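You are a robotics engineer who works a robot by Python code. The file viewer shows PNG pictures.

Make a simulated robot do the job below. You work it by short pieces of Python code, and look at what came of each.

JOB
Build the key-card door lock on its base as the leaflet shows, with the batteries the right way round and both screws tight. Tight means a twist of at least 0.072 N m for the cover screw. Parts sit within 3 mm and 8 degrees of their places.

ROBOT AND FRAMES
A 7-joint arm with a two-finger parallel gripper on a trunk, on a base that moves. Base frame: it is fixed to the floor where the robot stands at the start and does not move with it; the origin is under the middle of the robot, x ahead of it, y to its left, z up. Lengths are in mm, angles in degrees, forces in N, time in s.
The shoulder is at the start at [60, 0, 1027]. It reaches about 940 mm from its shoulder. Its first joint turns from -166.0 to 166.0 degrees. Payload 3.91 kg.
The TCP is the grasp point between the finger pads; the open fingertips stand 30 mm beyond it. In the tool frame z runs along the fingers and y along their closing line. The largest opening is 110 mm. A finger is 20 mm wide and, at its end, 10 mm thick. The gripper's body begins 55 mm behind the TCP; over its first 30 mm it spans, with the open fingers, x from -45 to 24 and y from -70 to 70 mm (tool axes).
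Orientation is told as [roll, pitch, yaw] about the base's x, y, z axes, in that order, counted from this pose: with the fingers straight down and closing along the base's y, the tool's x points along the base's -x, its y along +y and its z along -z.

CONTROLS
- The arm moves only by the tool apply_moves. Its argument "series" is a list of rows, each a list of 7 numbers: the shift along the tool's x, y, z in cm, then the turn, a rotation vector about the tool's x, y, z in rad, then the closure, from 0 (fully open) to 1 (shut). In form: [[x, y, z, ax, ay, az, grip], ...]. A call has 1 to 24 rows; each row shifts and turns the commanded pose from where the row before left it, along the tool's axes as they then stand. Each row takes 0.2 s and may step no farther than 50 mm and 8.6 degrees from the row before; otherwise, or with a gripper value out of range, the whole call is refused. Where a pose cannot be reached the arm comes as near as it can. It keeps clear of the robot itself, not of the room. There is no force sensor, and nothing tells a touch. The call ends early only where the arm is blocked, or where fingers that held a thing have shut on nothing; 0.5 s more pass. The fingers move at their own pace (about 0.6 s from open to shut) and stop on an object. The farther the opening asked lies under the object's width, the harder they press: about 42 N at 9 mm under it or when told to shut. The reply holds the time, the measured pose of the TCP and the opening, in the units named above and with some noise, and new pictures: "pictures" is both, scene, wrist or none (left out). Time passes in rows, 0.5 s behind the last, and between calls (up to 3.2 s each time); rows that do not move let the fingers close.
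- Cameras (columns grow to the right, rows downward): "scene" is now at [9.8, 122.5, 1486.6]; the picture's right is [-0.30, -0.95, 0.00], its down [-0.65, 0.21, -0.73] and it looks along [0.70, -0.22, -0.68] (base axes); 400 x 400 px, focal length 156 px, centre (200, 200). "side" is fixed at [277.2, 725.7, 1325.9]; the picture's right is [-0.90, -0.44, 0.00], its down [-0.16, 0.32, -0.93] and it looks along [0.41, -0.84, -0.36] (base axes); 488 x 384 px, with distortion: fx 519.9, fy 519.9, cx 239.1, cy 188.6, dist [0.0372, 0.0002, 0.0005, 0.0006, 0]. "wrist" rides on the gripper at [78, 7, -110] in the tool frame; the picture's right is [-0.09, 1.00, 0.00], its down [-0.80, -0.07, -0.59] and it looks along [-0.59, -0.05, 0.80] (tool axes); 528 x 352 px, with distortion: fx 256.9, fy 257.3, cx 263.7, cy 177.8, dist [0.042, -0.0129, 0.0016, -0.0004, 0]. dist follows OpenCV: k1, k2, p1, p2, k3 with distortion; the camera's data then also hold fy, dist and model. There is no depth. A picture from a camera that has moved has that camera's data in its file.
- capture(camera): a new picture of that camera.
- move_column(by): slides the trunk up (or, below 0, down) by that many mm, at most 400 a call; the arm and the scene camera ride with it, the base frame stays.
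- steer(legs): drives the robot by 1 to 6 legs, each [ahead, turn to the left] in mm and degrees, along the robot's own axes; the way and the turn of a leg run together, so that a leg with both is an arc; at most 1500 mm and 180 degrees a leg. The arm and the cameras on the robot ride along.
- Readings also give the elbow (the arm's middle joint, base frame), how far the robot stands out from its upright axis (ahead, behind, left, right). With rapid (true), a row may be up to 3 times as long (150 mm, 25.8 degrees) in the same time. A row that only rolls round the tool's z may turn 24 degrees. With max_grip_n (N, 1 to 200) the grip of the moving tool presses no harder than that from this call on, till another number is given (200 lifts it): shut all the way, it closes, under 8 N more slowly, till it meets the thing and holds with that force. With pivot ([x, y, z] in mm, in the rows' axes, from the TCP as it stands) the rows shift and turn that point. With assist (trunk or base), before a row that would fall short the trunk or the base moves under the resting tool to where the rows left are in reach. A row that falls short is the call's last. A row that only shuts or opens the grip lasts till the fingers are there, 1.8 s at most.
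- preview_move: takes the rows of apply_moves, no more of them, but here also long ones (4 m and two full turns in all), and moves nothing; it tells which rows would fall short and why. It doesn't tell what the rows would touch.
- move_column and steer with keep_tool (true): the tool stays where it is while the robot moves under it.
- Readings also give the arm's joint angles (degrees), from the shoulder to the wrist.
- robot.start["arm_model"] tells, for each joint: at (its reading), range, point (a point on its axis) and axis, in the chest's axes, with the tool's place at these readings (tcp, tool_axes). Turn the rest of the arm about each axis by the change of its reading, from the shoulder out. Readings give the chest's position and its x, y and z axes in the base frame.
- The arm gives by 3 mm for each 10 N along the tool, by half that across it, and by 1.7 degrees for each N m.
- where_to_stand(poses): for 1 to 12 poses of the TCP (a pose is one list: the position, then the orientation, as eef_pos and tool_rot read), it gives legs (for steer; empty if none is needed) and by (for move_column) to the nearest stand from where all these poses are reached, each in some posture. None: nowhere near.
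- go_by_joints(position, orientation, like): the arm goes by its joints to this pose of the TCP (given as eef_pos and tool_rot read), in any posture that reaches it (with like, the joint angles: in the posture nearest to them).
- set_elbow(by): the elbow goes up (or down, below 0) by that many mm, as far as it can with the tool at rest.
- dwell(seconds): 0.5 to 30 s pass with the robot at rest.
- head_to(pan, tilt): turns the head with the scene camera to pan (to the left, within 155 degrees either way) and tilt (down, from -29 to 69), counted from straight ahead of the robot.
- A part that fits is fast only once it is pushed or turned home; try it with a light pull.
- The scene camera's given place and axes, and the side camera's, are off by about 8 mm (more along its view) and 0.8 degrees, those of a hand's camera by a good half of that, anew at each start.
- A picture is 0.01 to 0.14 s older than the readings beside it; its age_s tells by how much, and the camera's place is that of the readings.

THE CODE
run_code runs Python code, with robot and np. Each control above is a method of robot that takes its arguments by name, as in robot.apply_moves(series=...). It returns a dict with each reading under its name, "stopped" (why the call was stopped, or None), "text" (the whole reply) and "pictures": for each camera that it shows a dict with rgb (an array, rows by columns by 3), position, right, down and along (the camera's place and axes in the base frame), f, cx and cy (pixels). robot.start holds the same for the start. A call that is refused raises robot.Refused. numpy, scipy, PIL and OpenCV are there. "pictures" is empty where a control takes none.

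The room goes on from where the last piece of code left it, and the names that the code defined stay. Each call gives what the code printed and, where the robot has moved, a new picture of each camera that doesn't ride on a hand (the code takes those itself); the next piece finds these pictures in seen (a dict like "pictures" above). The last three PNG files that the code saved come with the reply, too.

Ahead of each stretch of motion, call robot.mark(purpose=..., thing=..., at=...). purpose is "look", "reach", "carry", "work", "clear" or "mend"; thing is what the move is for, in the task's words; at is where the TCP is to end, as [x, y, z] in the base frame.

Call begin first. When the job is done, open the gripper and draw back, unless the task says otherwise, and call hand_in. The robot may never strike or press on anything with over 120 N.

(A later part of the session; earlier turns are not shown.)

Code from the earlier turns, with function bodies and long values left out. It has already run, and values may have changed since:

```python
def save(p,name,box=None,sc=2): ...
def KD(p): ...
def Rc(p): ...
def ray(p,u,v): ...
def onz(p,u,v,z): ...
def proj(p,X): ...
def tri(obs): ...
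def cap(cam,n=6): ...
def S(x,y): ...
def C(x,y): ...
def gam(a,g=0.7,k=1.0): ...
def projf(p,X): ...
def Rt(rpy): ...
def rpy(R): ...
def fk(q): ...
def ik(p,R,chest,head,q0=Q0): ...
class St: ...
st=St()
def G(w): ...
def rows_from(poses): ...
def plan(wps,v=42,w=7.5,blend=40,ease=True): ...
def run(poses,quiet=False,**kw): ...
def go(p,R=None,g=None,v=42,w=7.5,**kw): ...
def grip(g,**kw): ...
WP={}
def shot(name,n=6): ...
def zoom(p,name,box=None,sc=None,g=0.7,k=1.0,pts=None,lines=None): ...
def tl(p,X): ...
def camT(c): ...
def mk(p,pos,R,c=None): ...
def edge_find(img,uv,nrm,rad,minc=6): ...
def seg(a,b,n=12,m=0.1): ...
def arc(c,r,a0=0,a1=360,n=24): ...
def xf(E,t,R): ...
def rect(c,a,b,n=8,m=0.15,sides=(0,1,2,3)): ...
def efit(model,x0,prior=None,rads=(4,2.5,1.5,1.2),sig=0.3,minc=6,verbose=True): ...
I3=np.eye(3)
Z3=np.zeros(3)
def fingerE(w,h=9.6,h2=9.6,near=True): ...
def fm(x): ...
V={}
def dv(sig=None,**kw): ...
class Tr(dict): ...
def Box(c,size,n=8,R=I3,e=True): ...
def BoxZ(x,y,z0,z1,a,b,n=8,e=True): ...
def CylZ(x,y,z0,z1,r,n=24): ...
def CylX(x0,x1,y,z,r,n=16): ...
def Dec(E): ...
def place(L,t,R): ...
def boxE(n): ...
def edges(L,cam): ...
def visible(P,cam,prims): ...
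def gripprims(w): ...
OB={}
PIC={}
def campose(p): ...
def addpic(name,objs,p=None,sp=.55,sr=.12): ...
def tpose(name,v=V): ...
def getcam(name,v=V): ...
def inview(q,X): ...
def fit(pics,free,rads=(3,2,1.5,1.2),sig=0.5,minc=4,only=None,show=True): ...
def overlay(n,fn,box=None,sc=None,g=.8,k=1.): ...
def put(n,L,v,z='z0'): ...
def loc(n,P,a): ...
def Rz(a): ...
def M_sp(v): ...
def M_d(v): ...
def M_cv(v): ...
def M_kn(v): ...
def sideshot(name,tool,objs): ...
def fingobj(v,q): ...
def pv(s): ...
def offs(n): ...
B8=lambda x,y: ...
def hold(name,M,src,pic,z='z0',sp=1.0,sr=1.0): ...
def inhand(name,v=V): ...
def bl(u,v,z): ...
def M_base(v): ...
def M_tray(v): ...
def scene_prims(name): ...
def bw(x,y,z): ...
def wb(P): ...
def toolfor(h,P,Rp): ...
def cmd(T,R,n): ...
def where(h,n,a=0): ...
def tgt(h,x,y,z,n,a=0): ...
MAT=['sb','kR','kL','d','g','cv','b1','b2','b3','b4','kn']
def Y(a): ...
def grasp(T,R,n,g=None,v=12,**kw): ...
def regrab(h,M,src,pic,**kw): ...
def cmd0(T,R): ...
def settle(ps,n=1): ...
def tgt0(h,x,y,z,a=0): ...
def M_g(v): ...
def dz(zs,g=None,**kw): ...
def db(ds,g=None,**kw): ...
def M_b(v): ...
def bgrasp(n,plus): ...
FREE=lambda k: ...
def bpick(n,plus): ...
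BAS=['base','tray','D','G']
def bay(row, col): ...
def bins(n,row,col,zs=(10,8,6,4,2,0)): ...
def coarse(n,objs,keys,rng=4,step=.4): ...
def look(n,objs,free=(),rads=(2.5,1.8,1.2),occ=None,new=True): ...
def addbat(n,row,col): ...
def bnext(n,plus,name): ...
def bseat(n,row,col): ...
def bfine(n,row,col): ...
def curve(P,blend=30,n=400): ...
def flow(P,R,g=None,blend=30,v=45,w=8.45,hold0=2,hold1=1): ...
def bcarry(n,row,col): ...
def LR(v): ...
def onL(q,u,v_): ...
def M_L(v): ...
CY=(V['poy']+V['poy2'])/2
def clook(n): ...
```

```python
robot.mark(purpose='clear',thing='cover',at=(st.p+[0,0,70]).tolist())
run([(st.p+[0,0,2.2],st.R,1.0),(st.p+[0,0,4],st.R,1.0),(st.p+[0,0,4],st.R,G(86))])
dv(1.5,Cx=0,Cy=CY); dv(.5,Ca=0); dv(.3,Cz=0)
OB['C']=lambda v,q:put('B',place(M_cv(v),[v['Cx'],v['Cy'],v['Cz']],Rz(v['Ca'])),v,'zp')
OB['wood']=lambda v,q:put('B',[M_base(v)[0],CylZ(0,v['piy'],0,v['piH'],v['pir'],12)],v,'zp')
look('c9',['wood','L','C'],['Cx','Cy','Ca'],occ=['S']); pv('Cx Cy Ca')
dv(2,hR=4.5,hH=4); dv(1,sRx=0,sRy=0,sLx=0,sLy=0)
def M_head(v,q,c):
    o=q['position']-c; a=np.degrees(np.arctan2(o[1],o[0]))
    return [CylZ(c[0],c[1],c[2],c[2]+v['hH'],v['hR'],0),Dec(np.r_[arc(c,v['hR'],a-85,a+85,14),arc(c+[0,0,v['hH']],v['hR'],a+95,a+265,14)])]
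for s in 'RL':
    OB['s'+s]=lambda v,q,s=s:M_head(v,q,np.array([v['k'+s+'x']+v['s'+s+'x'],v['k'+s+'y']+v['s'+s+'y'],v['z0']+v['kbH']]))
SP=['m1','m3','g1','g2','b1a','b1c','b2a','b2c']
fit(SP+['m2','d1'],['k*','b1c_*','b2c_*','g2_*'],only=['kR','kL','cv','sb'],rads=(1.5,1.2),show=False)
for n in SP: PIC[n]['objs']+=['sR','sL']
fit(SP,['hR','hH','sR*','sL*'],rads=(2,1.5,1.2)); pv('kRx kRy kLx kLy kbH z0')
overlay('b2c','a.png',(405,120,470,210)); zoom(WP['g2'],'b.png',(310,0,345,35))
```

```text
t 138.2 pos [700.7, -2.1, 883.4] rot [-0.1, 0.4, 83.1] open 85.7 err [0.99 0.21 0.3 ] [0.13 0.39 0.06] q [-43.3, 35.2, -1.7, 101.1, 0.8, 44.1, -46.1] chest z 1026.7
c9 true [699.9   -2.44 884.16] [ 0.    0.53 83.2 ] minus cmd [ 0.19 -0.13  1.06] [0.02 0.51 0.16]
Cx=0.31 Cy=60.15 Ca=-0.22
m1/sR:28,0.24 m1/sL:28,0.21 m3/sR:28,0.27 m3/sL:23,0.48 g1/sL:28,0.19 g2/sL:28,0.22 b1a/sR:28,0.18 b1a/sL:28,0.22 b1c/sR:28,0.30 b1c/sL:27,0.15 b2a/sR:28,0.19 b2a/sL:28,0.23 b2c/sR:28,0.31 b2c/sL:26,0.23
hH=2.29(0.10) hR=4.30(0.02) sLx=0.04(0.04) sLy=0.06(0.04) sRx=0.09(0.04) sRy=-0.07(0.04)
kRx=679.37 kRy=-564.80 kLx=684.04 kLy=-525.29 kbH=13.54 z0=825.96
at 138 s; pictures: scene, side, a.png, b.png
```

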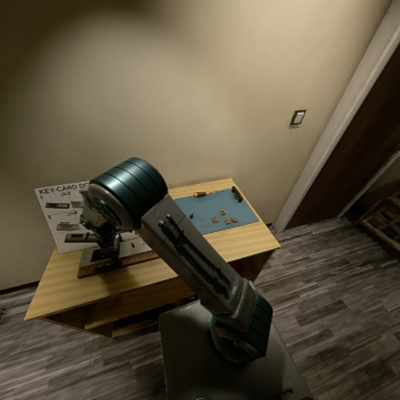

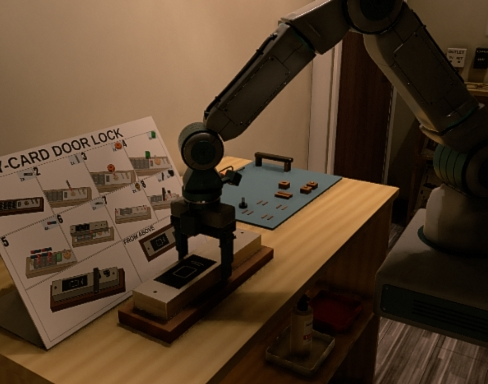

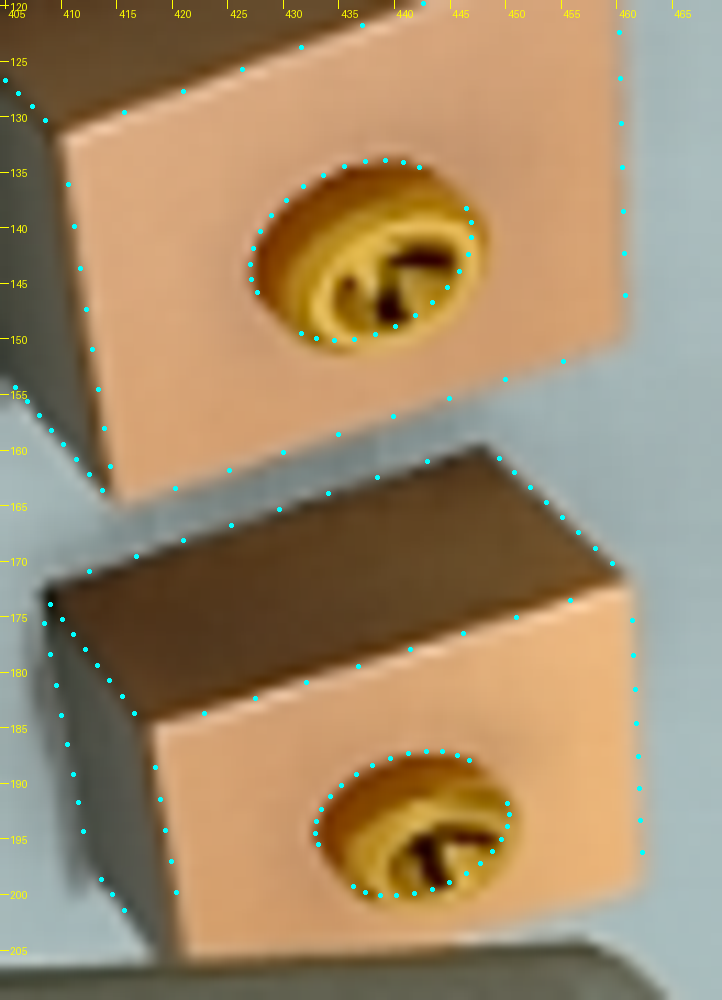

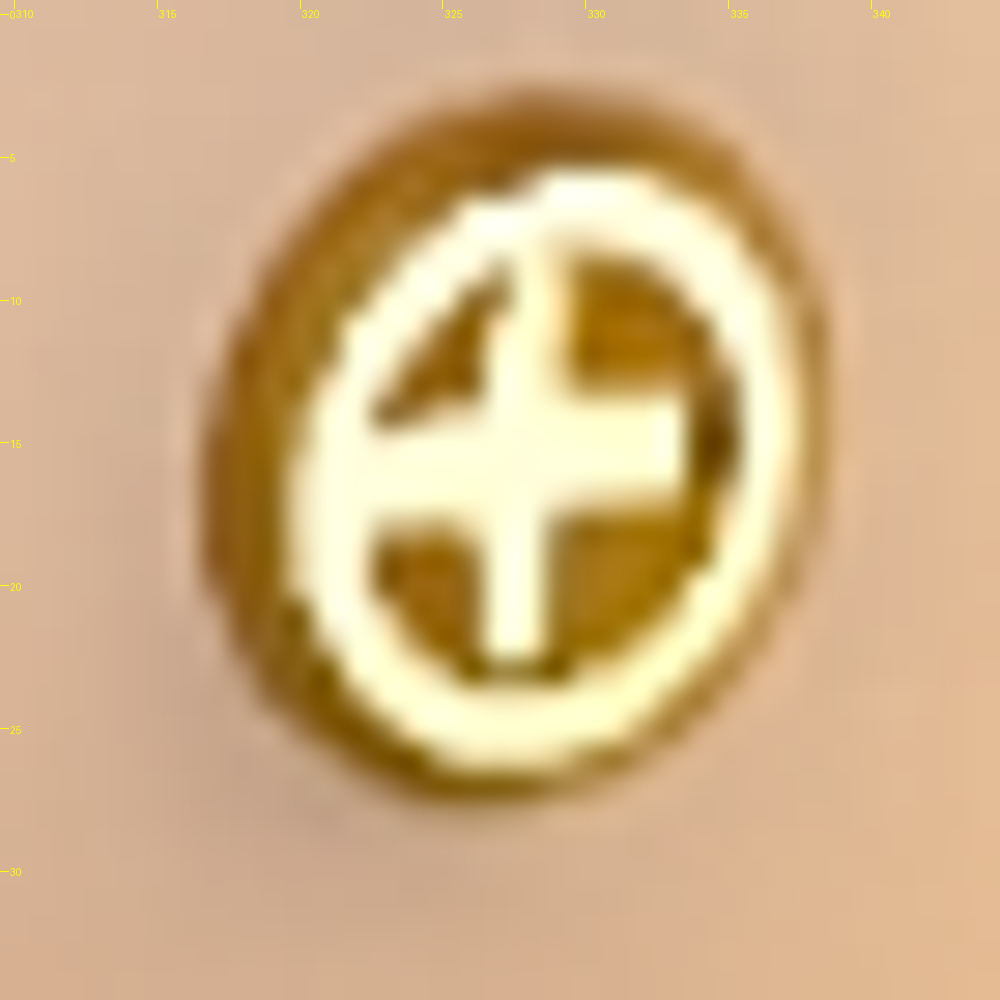

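```python
pv('phr')
V['hH']=2.7;V['hR']=4.35
def spos(s): return np.array([V['k'+s+'x']+V['s'+s+'x'],V['k'+s+'y']+V['s'+s+'y'],V['z0']+V['kbH']])
Rs=Y(83.3); Ts=spos('L')+[0,0,30]-Rs@[0,-.55,0]
robot.mark(purpose='reach',thing='first cover screw',at=Ts.tolist())
T,R=cmd0(Ts,Rs)
run(settle(flow([st.p+[0,0,72],T+[0,0,75],T+[0,0,9]],R,G(16),blend=[(22,25),(70,40)],hold0=4),2))
# the empty rails serve as landmarks too
dv(2,raW=10.5,raH=9)
OB['rails']=lambda v,q:put('g',[BoxZ(0,s*(v['raB']-v['raW'])/2,0,v['raH'],v['raA'],v['raW'],(12,5,2)) for s in(1,-1)],v)
for n in('b3a','c1'): PIC[n]['objs'].append('rails')
fit(['b3a','c1'],['ra*','gx','gy'],show=False); pv('raA raB raW raH gx gy')
MAT+=['rails','sR','sL']
look('l1',MAT); overlay('l1','a.png',(0,0,528,240)); print(Rs.T@(tpose('l1')[0]-Ts))
```

```text
phr=2.56
t 142.0 pos [685.3, -525.5, 878.3] rot [0.1, 0.0, 83.4] open 15.8 err [ 1.77 -0.34  0.99] [0.06 0.02 0.02] q [12.7, 28.6, -13.0, 116.0, 10.4, 36.5, -120.3] chest z 1026.8
raA=39.72 raB=25.77 raW=9.71 raH=8.77 gx=725.60 gy=-469.67
l1 true [ 684.9  -525.45  877.25] [-0.03  0.14 83.41] minus cmd [ 1.38 -0.29 -0.06] [-0.1  -0.1   0.03]
[ 0.13 -1.4  -7.74]
at 142 s; pictures: scene, side, a.png
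```

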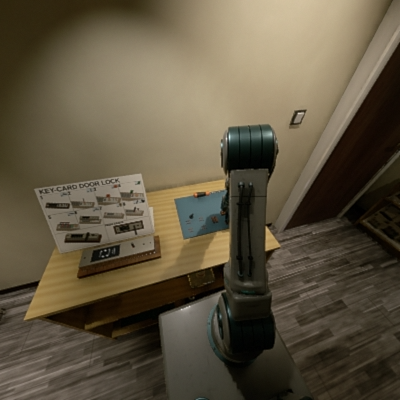

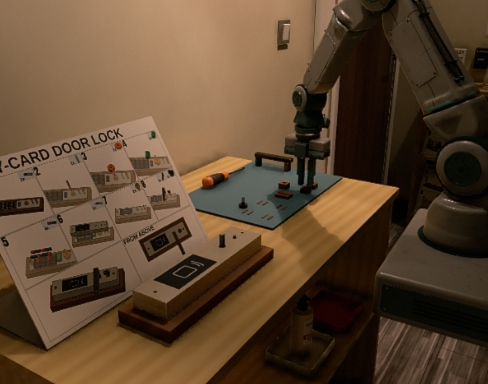

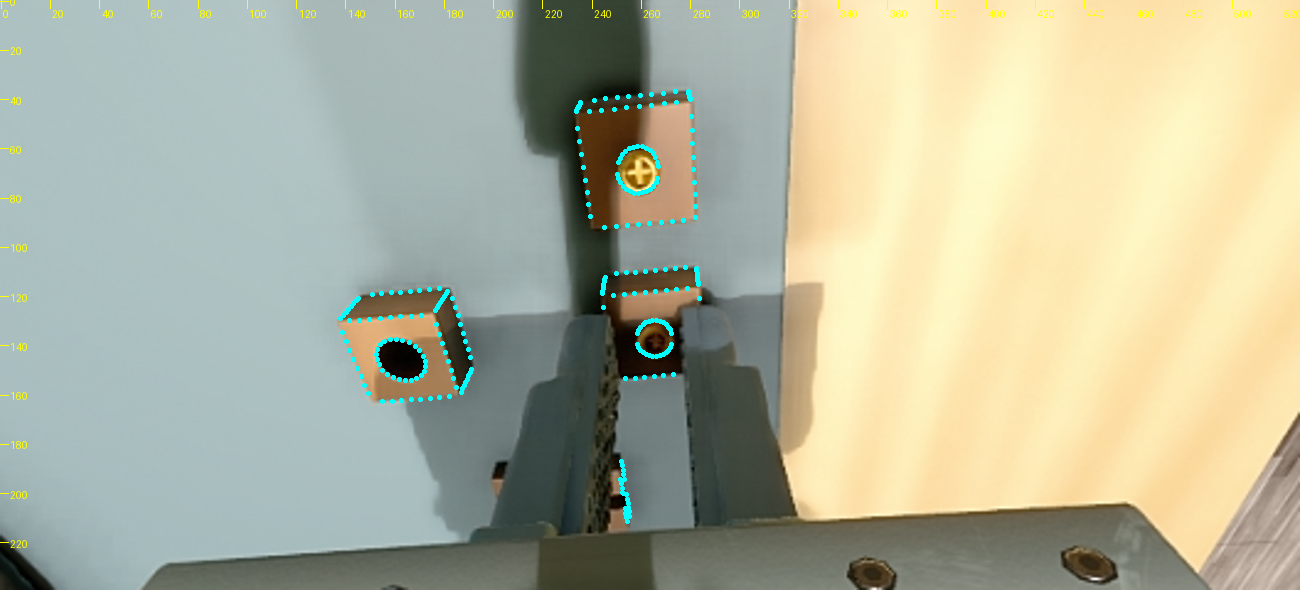

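```python
T,R=cmd(Ts,Rs,'l1'); T[:2]=st.p[:2]+.7*(T[:2]-st.p[:2])
run([(T+[0,0,z],R,st.g) for z in(5,2.5,.5,-1,-1)])
look('l2',MAT); print(Rs.T@(tpose('l2')[0]-Ts)); zoom(WP['l2'],'a.png',(225,100,305,175),g=.6)
```

```text
t 143.0 pos [683.3, -525.8, 871.9] rot [0.0, 0.0, 83.5] open 15.6 err [ 0.74 -0.84  3.33] [-0.1  -0.1   0.23] q [13.1, 29.2, -12.6, 116.5, 10.6, 35.4, -120.7] chest z 1026.9
l2 true [ 683.2  -524.84  871.38] [-0.12  0.11 83.43] minus cmd [0.64 0.12 2.81] [-0.22 -0.2   0.16]
[-0.28  0.36 -1.87]
at 143 s; pictures: scene, side, a.png
```

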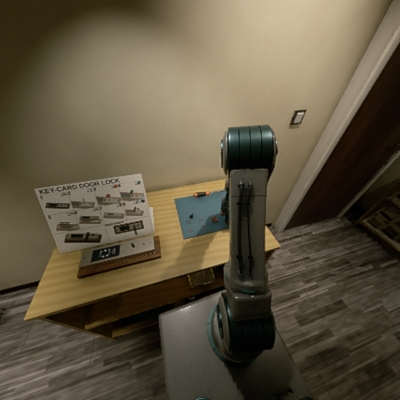

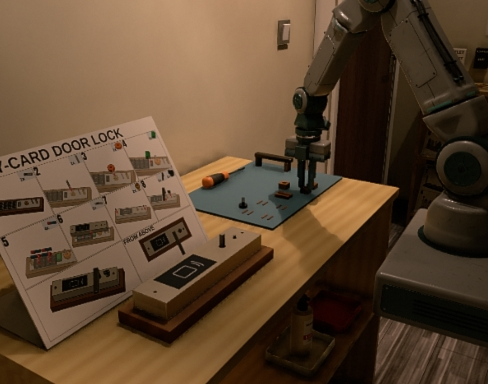

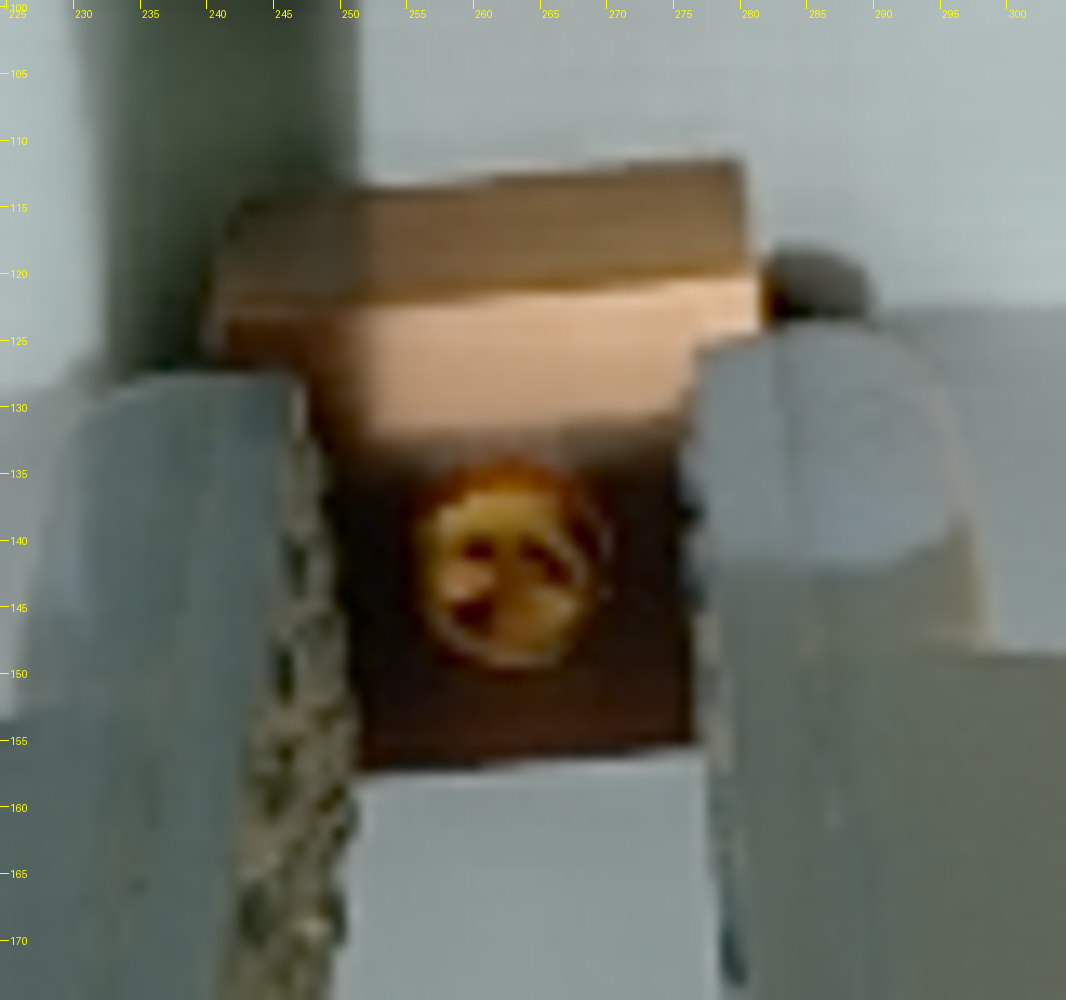

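```python
dz([-1.5,-1.5]); look('l3',MAT); print(Rs.T@(tpose('l3')[0]-Ts)); zoom(WP['l3'],'a.png',(225,100,305,175),g=.6)
```

```text
t 143.5 pos [683.3, -525.9, 871.8] rot [0.0, 0.0, 83.5] open 16.1 err [ 0.74 -0.94  4.73] [-0.1  -0.1   0.23] q [13.1, 29.2, -12.6, 116.5, 10.6, 35.4, -120.6] chest z 1026.9
l3 true [ 683.05 -525.22  871.28] [-0.11  0.11 83.46] minus cmd [ 0.49 -0.26  4.22] [-0.22 -0.19  0.19]
[ 0.11  0.47 -1.77]
at 144 s; pictures: scene, side, a.png
```

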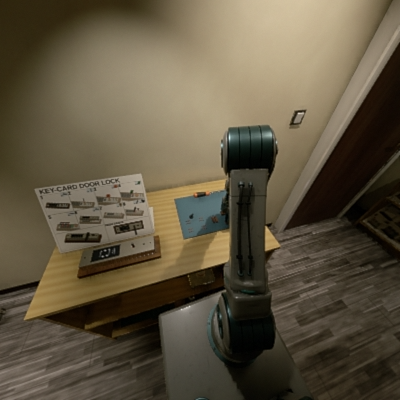

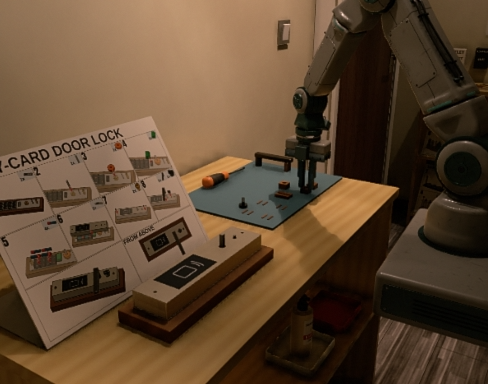

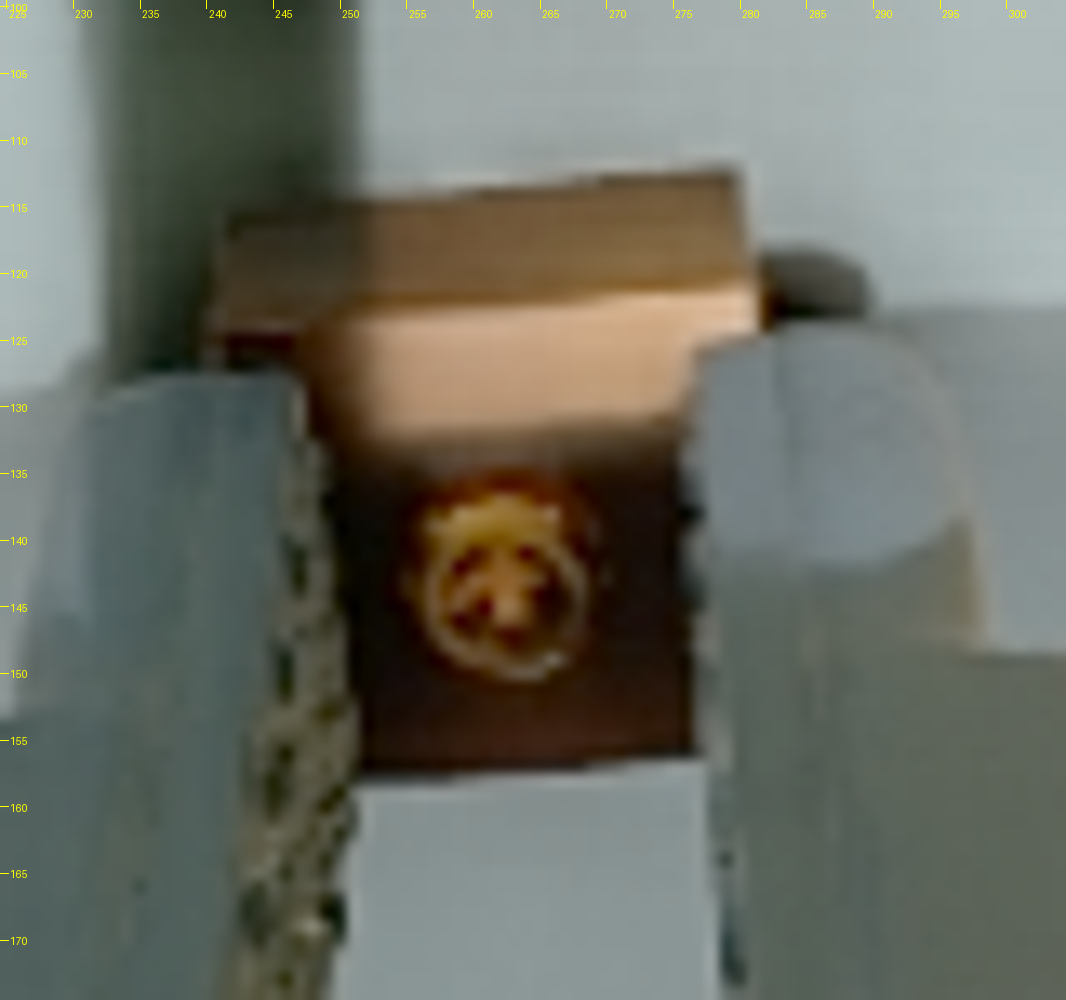

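```python
run([(st.p+[0,0,2.8],st.R,st.g),(st.p+[0,0,2.8],st.R,1.0)],max_grip_n=24)
look('l4',[o for o in MAT if o!='sL']); print(Rs.T@(tpose('l4')[0]-Ts)); zoom(WP['l4'],'a.png',(225,100,305,175),g=.6)
```

```text
t 144.4 pos [684.0, -525.8, 873.3] rot [0.4, -0.1, 83.5] open 7.9 err [ 1.44 -0.84  3.43] [0.05 0.29 0.23] q [12.8, 29.3, -12.7, 116.2, 10.4, 35.9, -120.2] chest z 1026.8
l4 true [ 683.27 -524.42  871.8 ] [ 0.28  0.05 83.38] minus cmd [0.71 0.55 1.93] [-0.11  0.19  0.11]
[-0.71  0.34 -2.29]
at 144 s; pictures: scene, side, a.png
```

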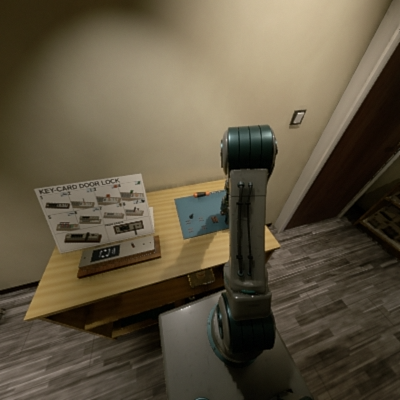

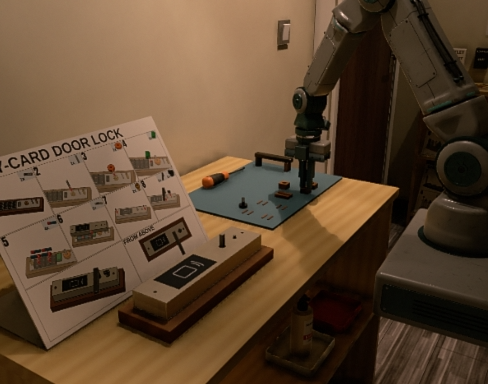

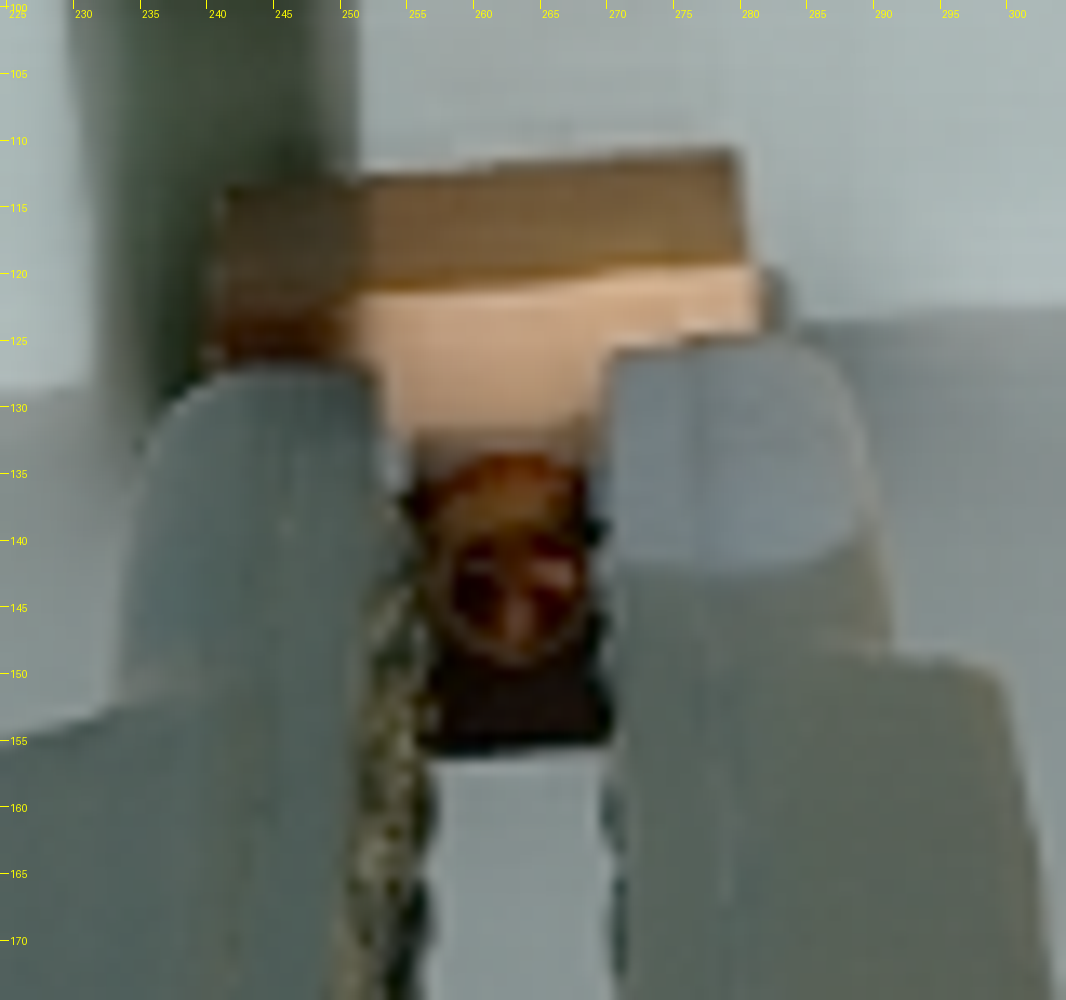

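```python
t,R=tpose('l4'); HS=R.T@(spos('L')-t); print(HS); HS[1]=-.55
MAT.remove('sL')
def stool(x,y,z,yaw):   # underside of the head at base coords
    R=Y(yaw); return bw(x,y,z)-R@HS,R
CT=V['cH']
T,R=cmd0(*stool(.4,190.7,CT+17,173.3))
robot.mark(purpose='carry',thing='first cover screw',at=(T-[0,0,10]).tolist())
p0=st.p.copy(); pre=[(p0+[0,0,z],st.R,1.0) for z in(3,9,18)]
st.p=p0+[0,0,18]; ps=flow([p0+[0,0,95],T+[0,0,45],T],R,blend=[(50,70),(40,35)],hold0=0); st.p=p0
ps=settle(pre+ps); print(len(ps)); run(ps)
COV=['wood','C','L']
look('l5',COV,occ=['S']); overlay('l5','a.png',(0,0,528,240)); zoom(WP['l5'],'b.png',(225,100,305,175),g=.7)
def swhere(n):
    t,R=tpose(n); P=wb(t+R@HS); print('head underside',P,'above cover %.2f'%(P[2]-CT),'axis',np.degrees(Rz(-V['Ba'])@R[:,2])[:2]); return P
swhere('l5'); sideshot('sl5','l5',['fing','C','wood']); overlay('sl5','c.png',(125,250,185,310))
```

```text
[ 0.69 -1.05 32.29]
23
t 149.4 pos [715.6, 129.4, 926.3] rot [-0.1, -0.2, 173.8] open 7.8 err [0.47 0.53 1.83] [0.17 0.11 0.42] q [-40.7, 45.7, 17.0, 74.8, -13.5, 61.4, -118.8] chest z 1027.1
l5 true [715.63 128.14 926.32] [ -0.09  -0.44 173.71] minus cmd [ 0.51 -0.74  1.86] [0.19 0.35 0.33]
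head underside [  0.74 190.08  47.36] above cover 17.65 axis [-0.44  0.09]
at 149 s; pictures: scene, side, a.png, b.png, c.png
```

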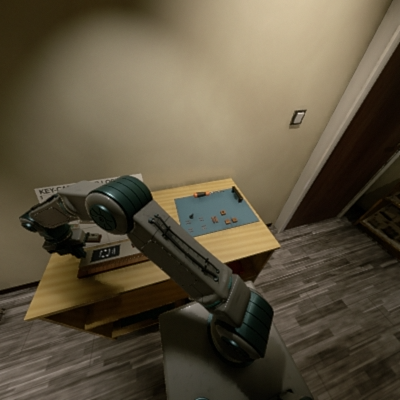

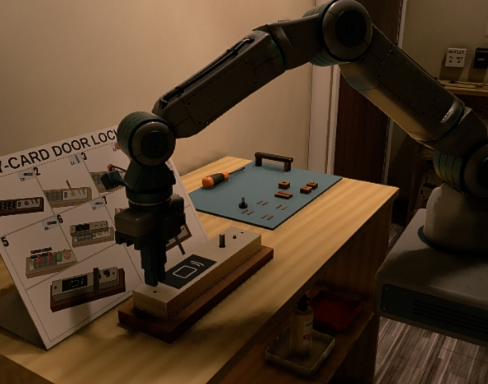

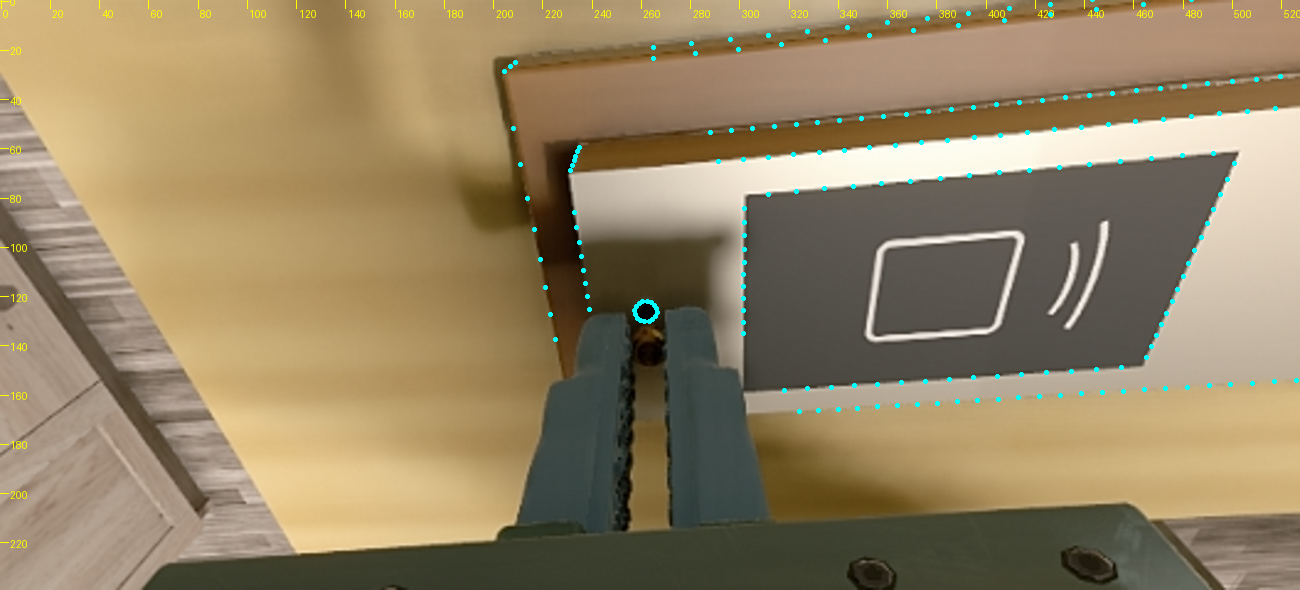

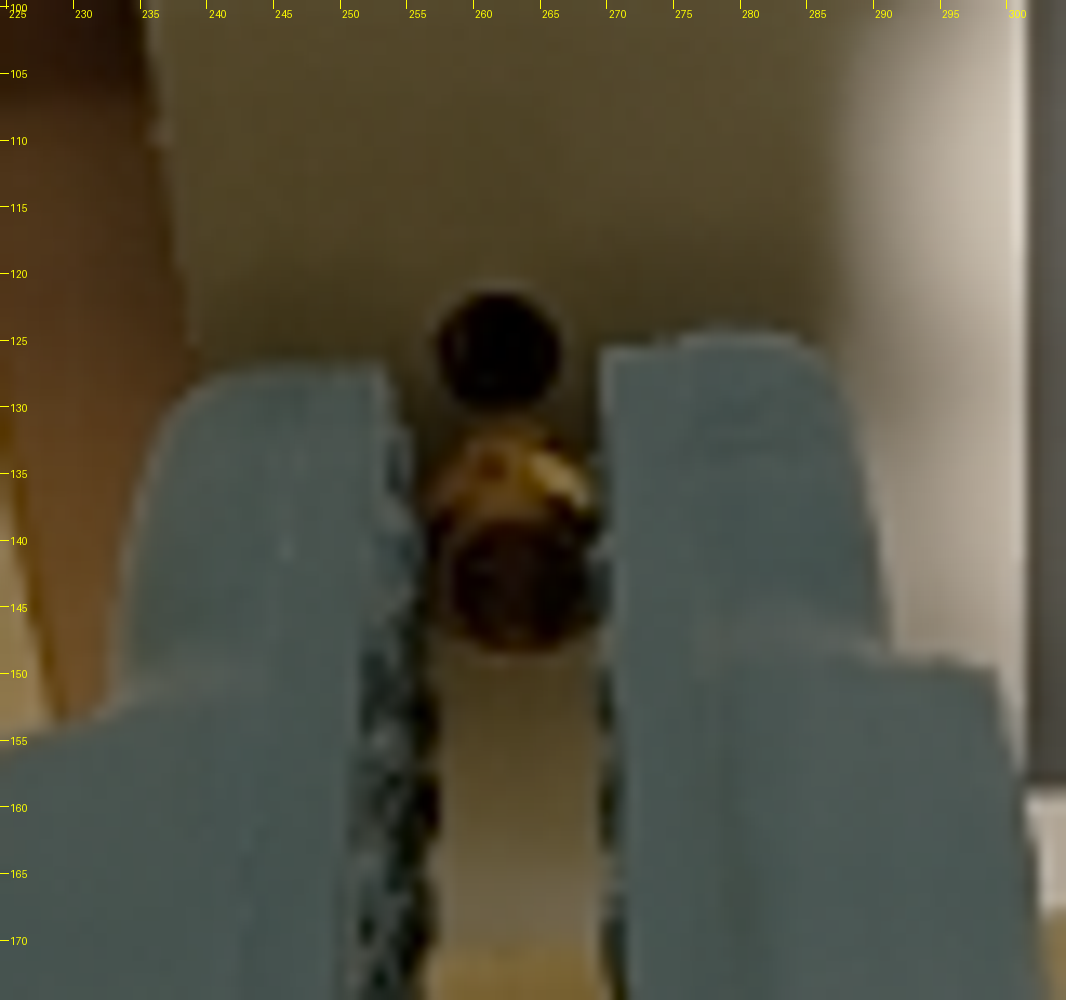

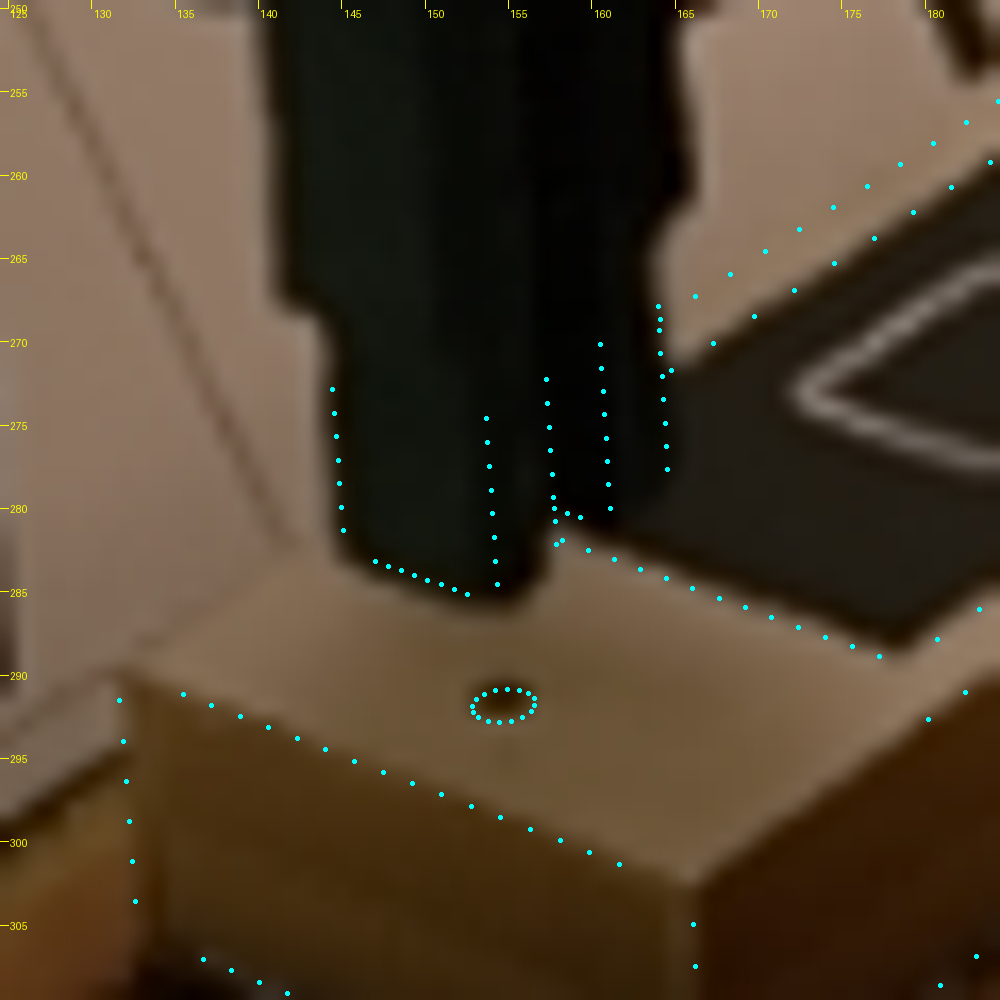

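```python
fit(['c9','l5','sl5'],['Cx','Cy','Ca','Cz','l5_*','c9_*'],rads=(1.5,1.2),only=['C','wood','L'],show=False); pv('Cx Cy Ca Cz'); CT=V['cH']+V['Cz']
def chole(k): return np.array([V['Cx'],V['Cy'],0])+Rz(V['Ca'])@[0,V[k],0]
print(chole('h4'),chole('h1'),V['poy2'],V['poy']); P=swhere('l5')
CC=lambda:np.array([V['c%d'%i] for i in range(6)])
q=mk(WP['l5'],Z3,I3,CC()); print([(L,projf(q,HS+[2.3,0,L])) for L in(6,8,10,12)],projf(q,HS+[4.35,0,0]),projf(q,HS+[0,0,-4]))
HL=(chole('h4')[:2]+[0,V['poy2']])/2
T,R=cmd(*stool(*HL,CT+11,173.3),'l5'); run([(T+[0,0,z],R,1.0) for z in(4,1.5,0,0)])
look('l6',COV,occ=['S']); swhere('l6'); print(HL); zoom(WP['l6'],'b.png',(240,110,285,160),g=.55)
```

```text
Cx=0.27 Cy=60.01 Ca=-0.14 Cz=0.30
[  0.6  190.77   0.  ] [ -0.05 -70.86   0.  ] 190.59836002952187 -70.65408319907345
head underside [  0.57 189.92  47.66] above cover 17.66 axis [-0.54  0.12]
[(6, array([262.68, 131.15])), (8, array([262.7, 129.7])), (10, array([262.72, 128.27])), (12, array([262.74, 126.88]))] [262.27 132.59] [262.93 142.34]
t 150.3 pos [713.2, 129.6, 918.6] rot [0.0, 0.3, 173.2] open 7.8 err [-1.45 -0.17  0.79] [0.2  0.15 0.27] q [-41.1, 46.0, 16.6, 75.5, -14.0, 60.3, -117.8] chest z 1027.1
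l6 true [714.05 128.59 919.9 ] [  0.11   0.23 173.37] minus cmd [-0.6  -1.18  2.09] [0.1  0.23 0.44]
head underside [ -0.51 190.24  40.94] above cover 10.94 axis [ 0.23 -0.11]
[  0.3  190.68]
at 150 s; pictures: scene, side, b.png
```

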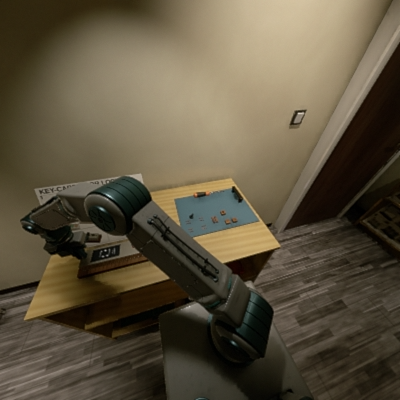

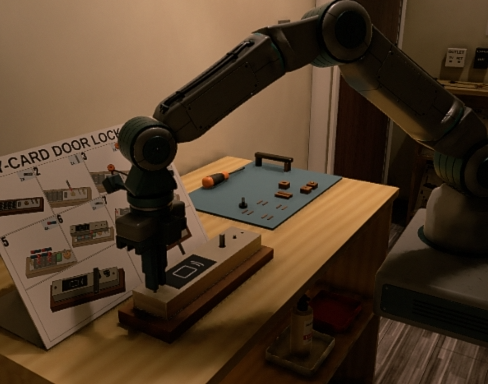

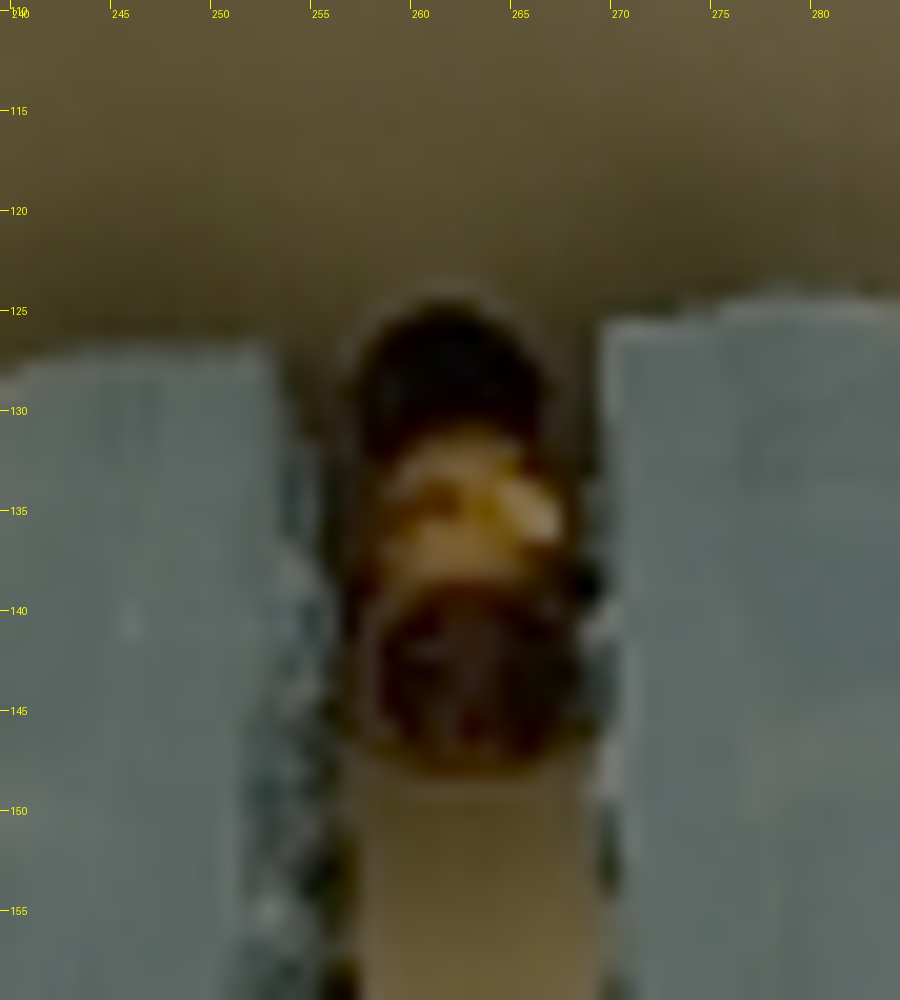

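```python
HS[0]=0.25; P=swhere('l6')
d=np.r_[HL-P[:2],0]
db([d+[0,0,-1],d+[0,0,-2],d+[0,0,-2]])
look('l7',COV,occ=['S']); P=swhere('l7'); zoom(WP['l7'],'b.png',(240,110,285,160),g=.55)
```

```text
head underside [ -0.94 190.24  40.94] above cover 10.94 axis [ 0.23 -0.11]
t 151.0 pos [716.1, 128.9, 917.7] rot [0.0, 0.3, 173.2] open 7.8 err [ 0.16 -1.17  1.89] [0.2  0.15 0.27] q [-41.0, 46.2, 16.6, 75.4, -14.0, 60.2, -117.9] chest z 1027.1
l7 true [715.26 128.06 918.25] [  0.03   0.24 173.42] minus cmd [-0.68 -2.    2.45] [0.17 0.21 0.49]
head underside [  0.31 189.9   39.3 ] above cover 9.29 axis [ 0.24 -0.03]
at 151 s; pictures: scene, side, b.png
```

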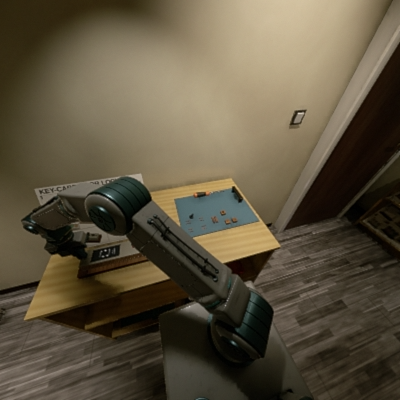

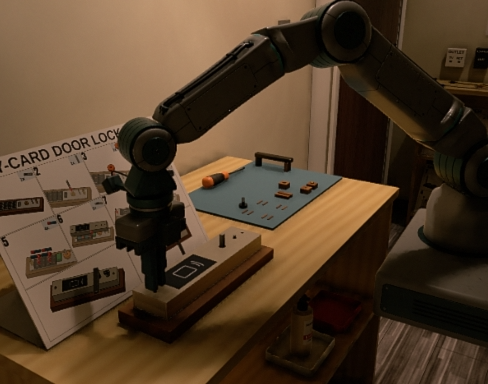

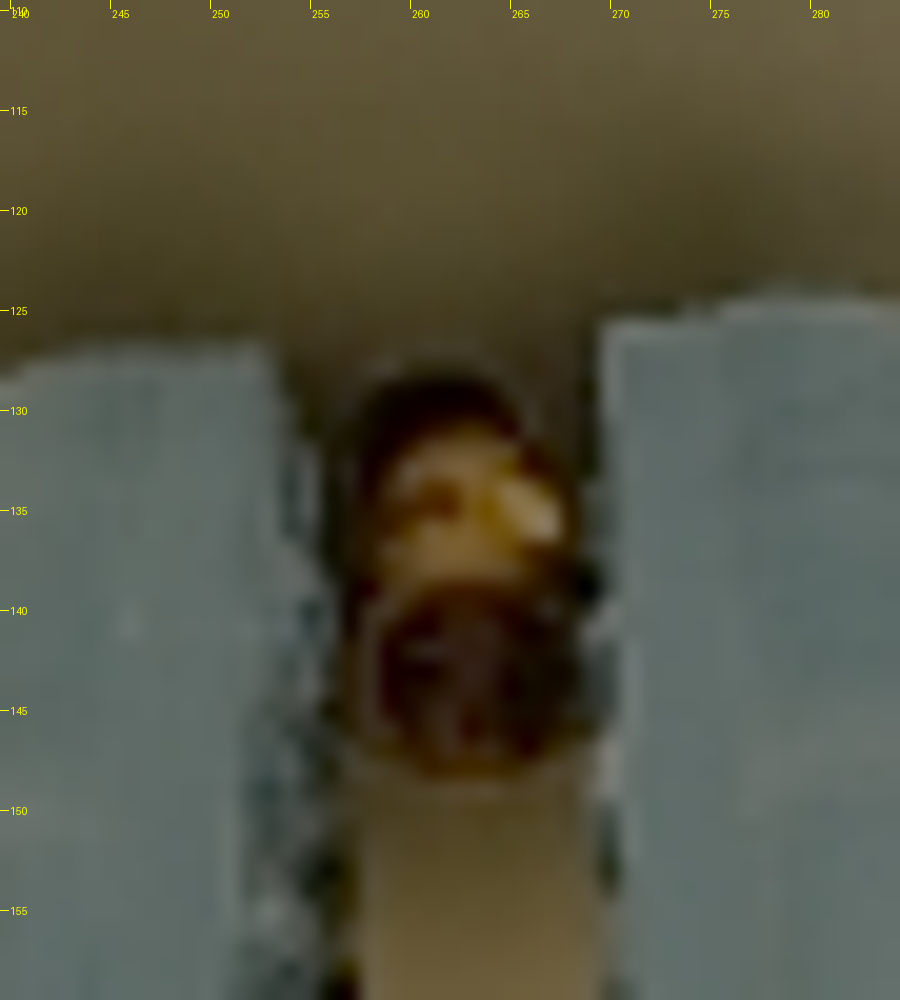

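```python
db([(0,1.0,-.5),(0,1.0,-1),(0,1.0,-1)])
look('l8',COV,occ=['S']); P=swhere('l8'); zoom(WP['l8'],'a.png',(240,110,285,160),g=.55)
if np.linalg.norm(P[:2]-HL)<.55:
    dz([-1,-2,-3,-4,-4.5,-4.5]); look('l9',COV,occ=['S']); P=swhere('l9'); zoom(WP['l9'],'b.png',(240,110,285,160),g=.55)
```

```text
t 151.7 pos [714.7, 131.3, 917.3] rot [0.0, 0.3, 173.2] open 7.8 err [-1.36  0.24  2.49] [0.2  0.15 0.27] q [-41.2, 46.4, 16.6, 75.1, -14.0, 60.3, -117.8] chest z 1027.1
l8 true [714.83 129.65 917.68] [ -0.02   0.28 173.4 ] minus cmd [-1.23 -1.41  2.87] [0.22 0.17 0.47]
head underside [ -0.27 191.45  38.73] above cover 8.72 axis [0.28 0.02]
at 152 s; pictures: scene, side, a.png
```

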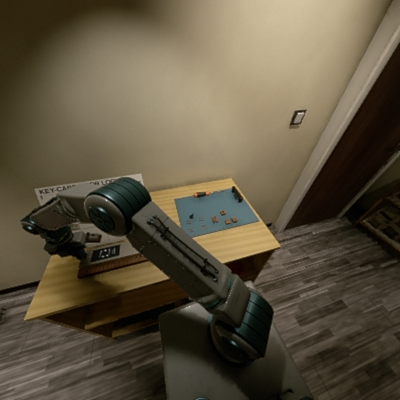

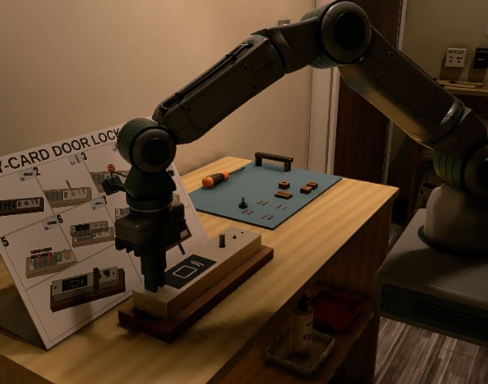

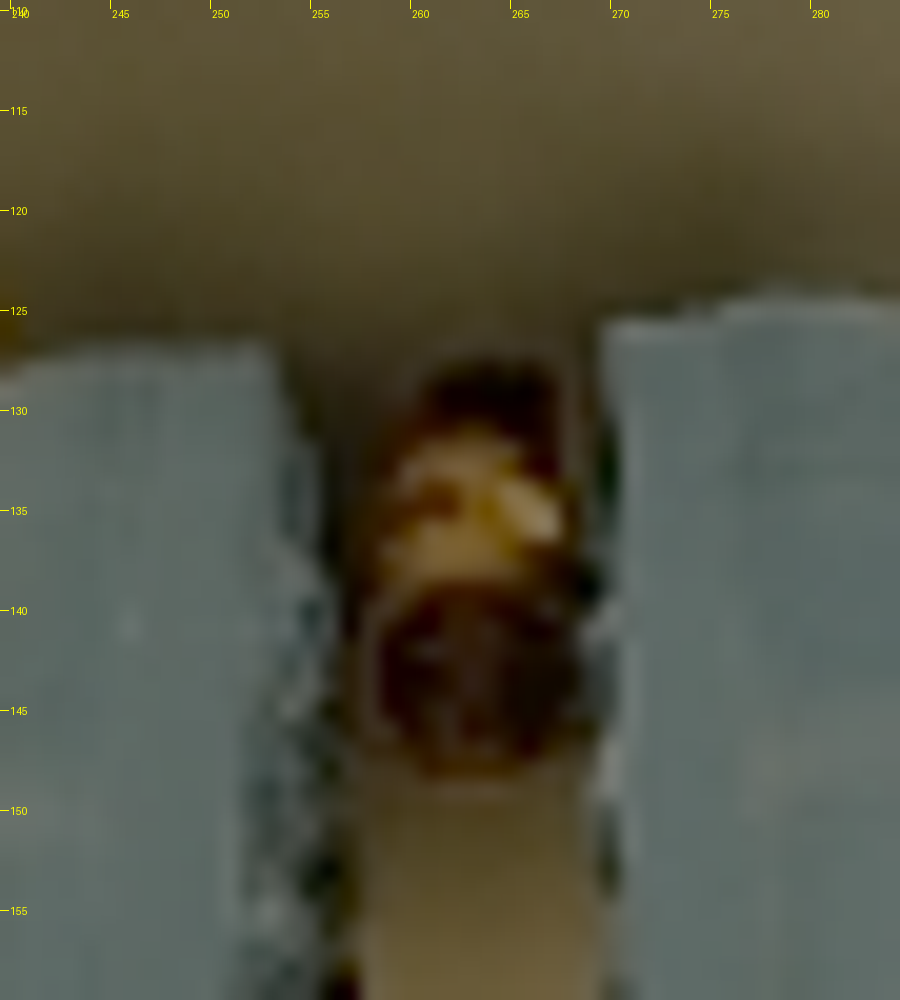

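```python
db([(.45,-.45,z) for z in(-.3,-.8,-1.5,-2.2,-3,-3)])
look('l9',COV,occ=['S']); P=swhere('l9'); zoom(WP['l9'],'b.png',(240,110,285,160),g=.55)
```

```text
t 153.0 pos [716.3, 129.7, 913.6] rot [0.0, 0.3, 173.2] open 8.0 err [-0.15 -0.86  1.79] [0.2  0.15 0.27] q [-41.1, 46.7, 16.6, 75.1, -14.1, 60.0, -117.8] chest z 1027.1
l9 true [715.69 128.59 913.87] [  0.05   0.04 173.36] minus cmd [-0.76 -1.97  2.06] [0.17 0.41 0.43]
head underside [  0.57 190.46  34.91] above cover 4.90 axis [ 0.04 -0.05]
at 153 s; pictures: scene, side, b.png
```

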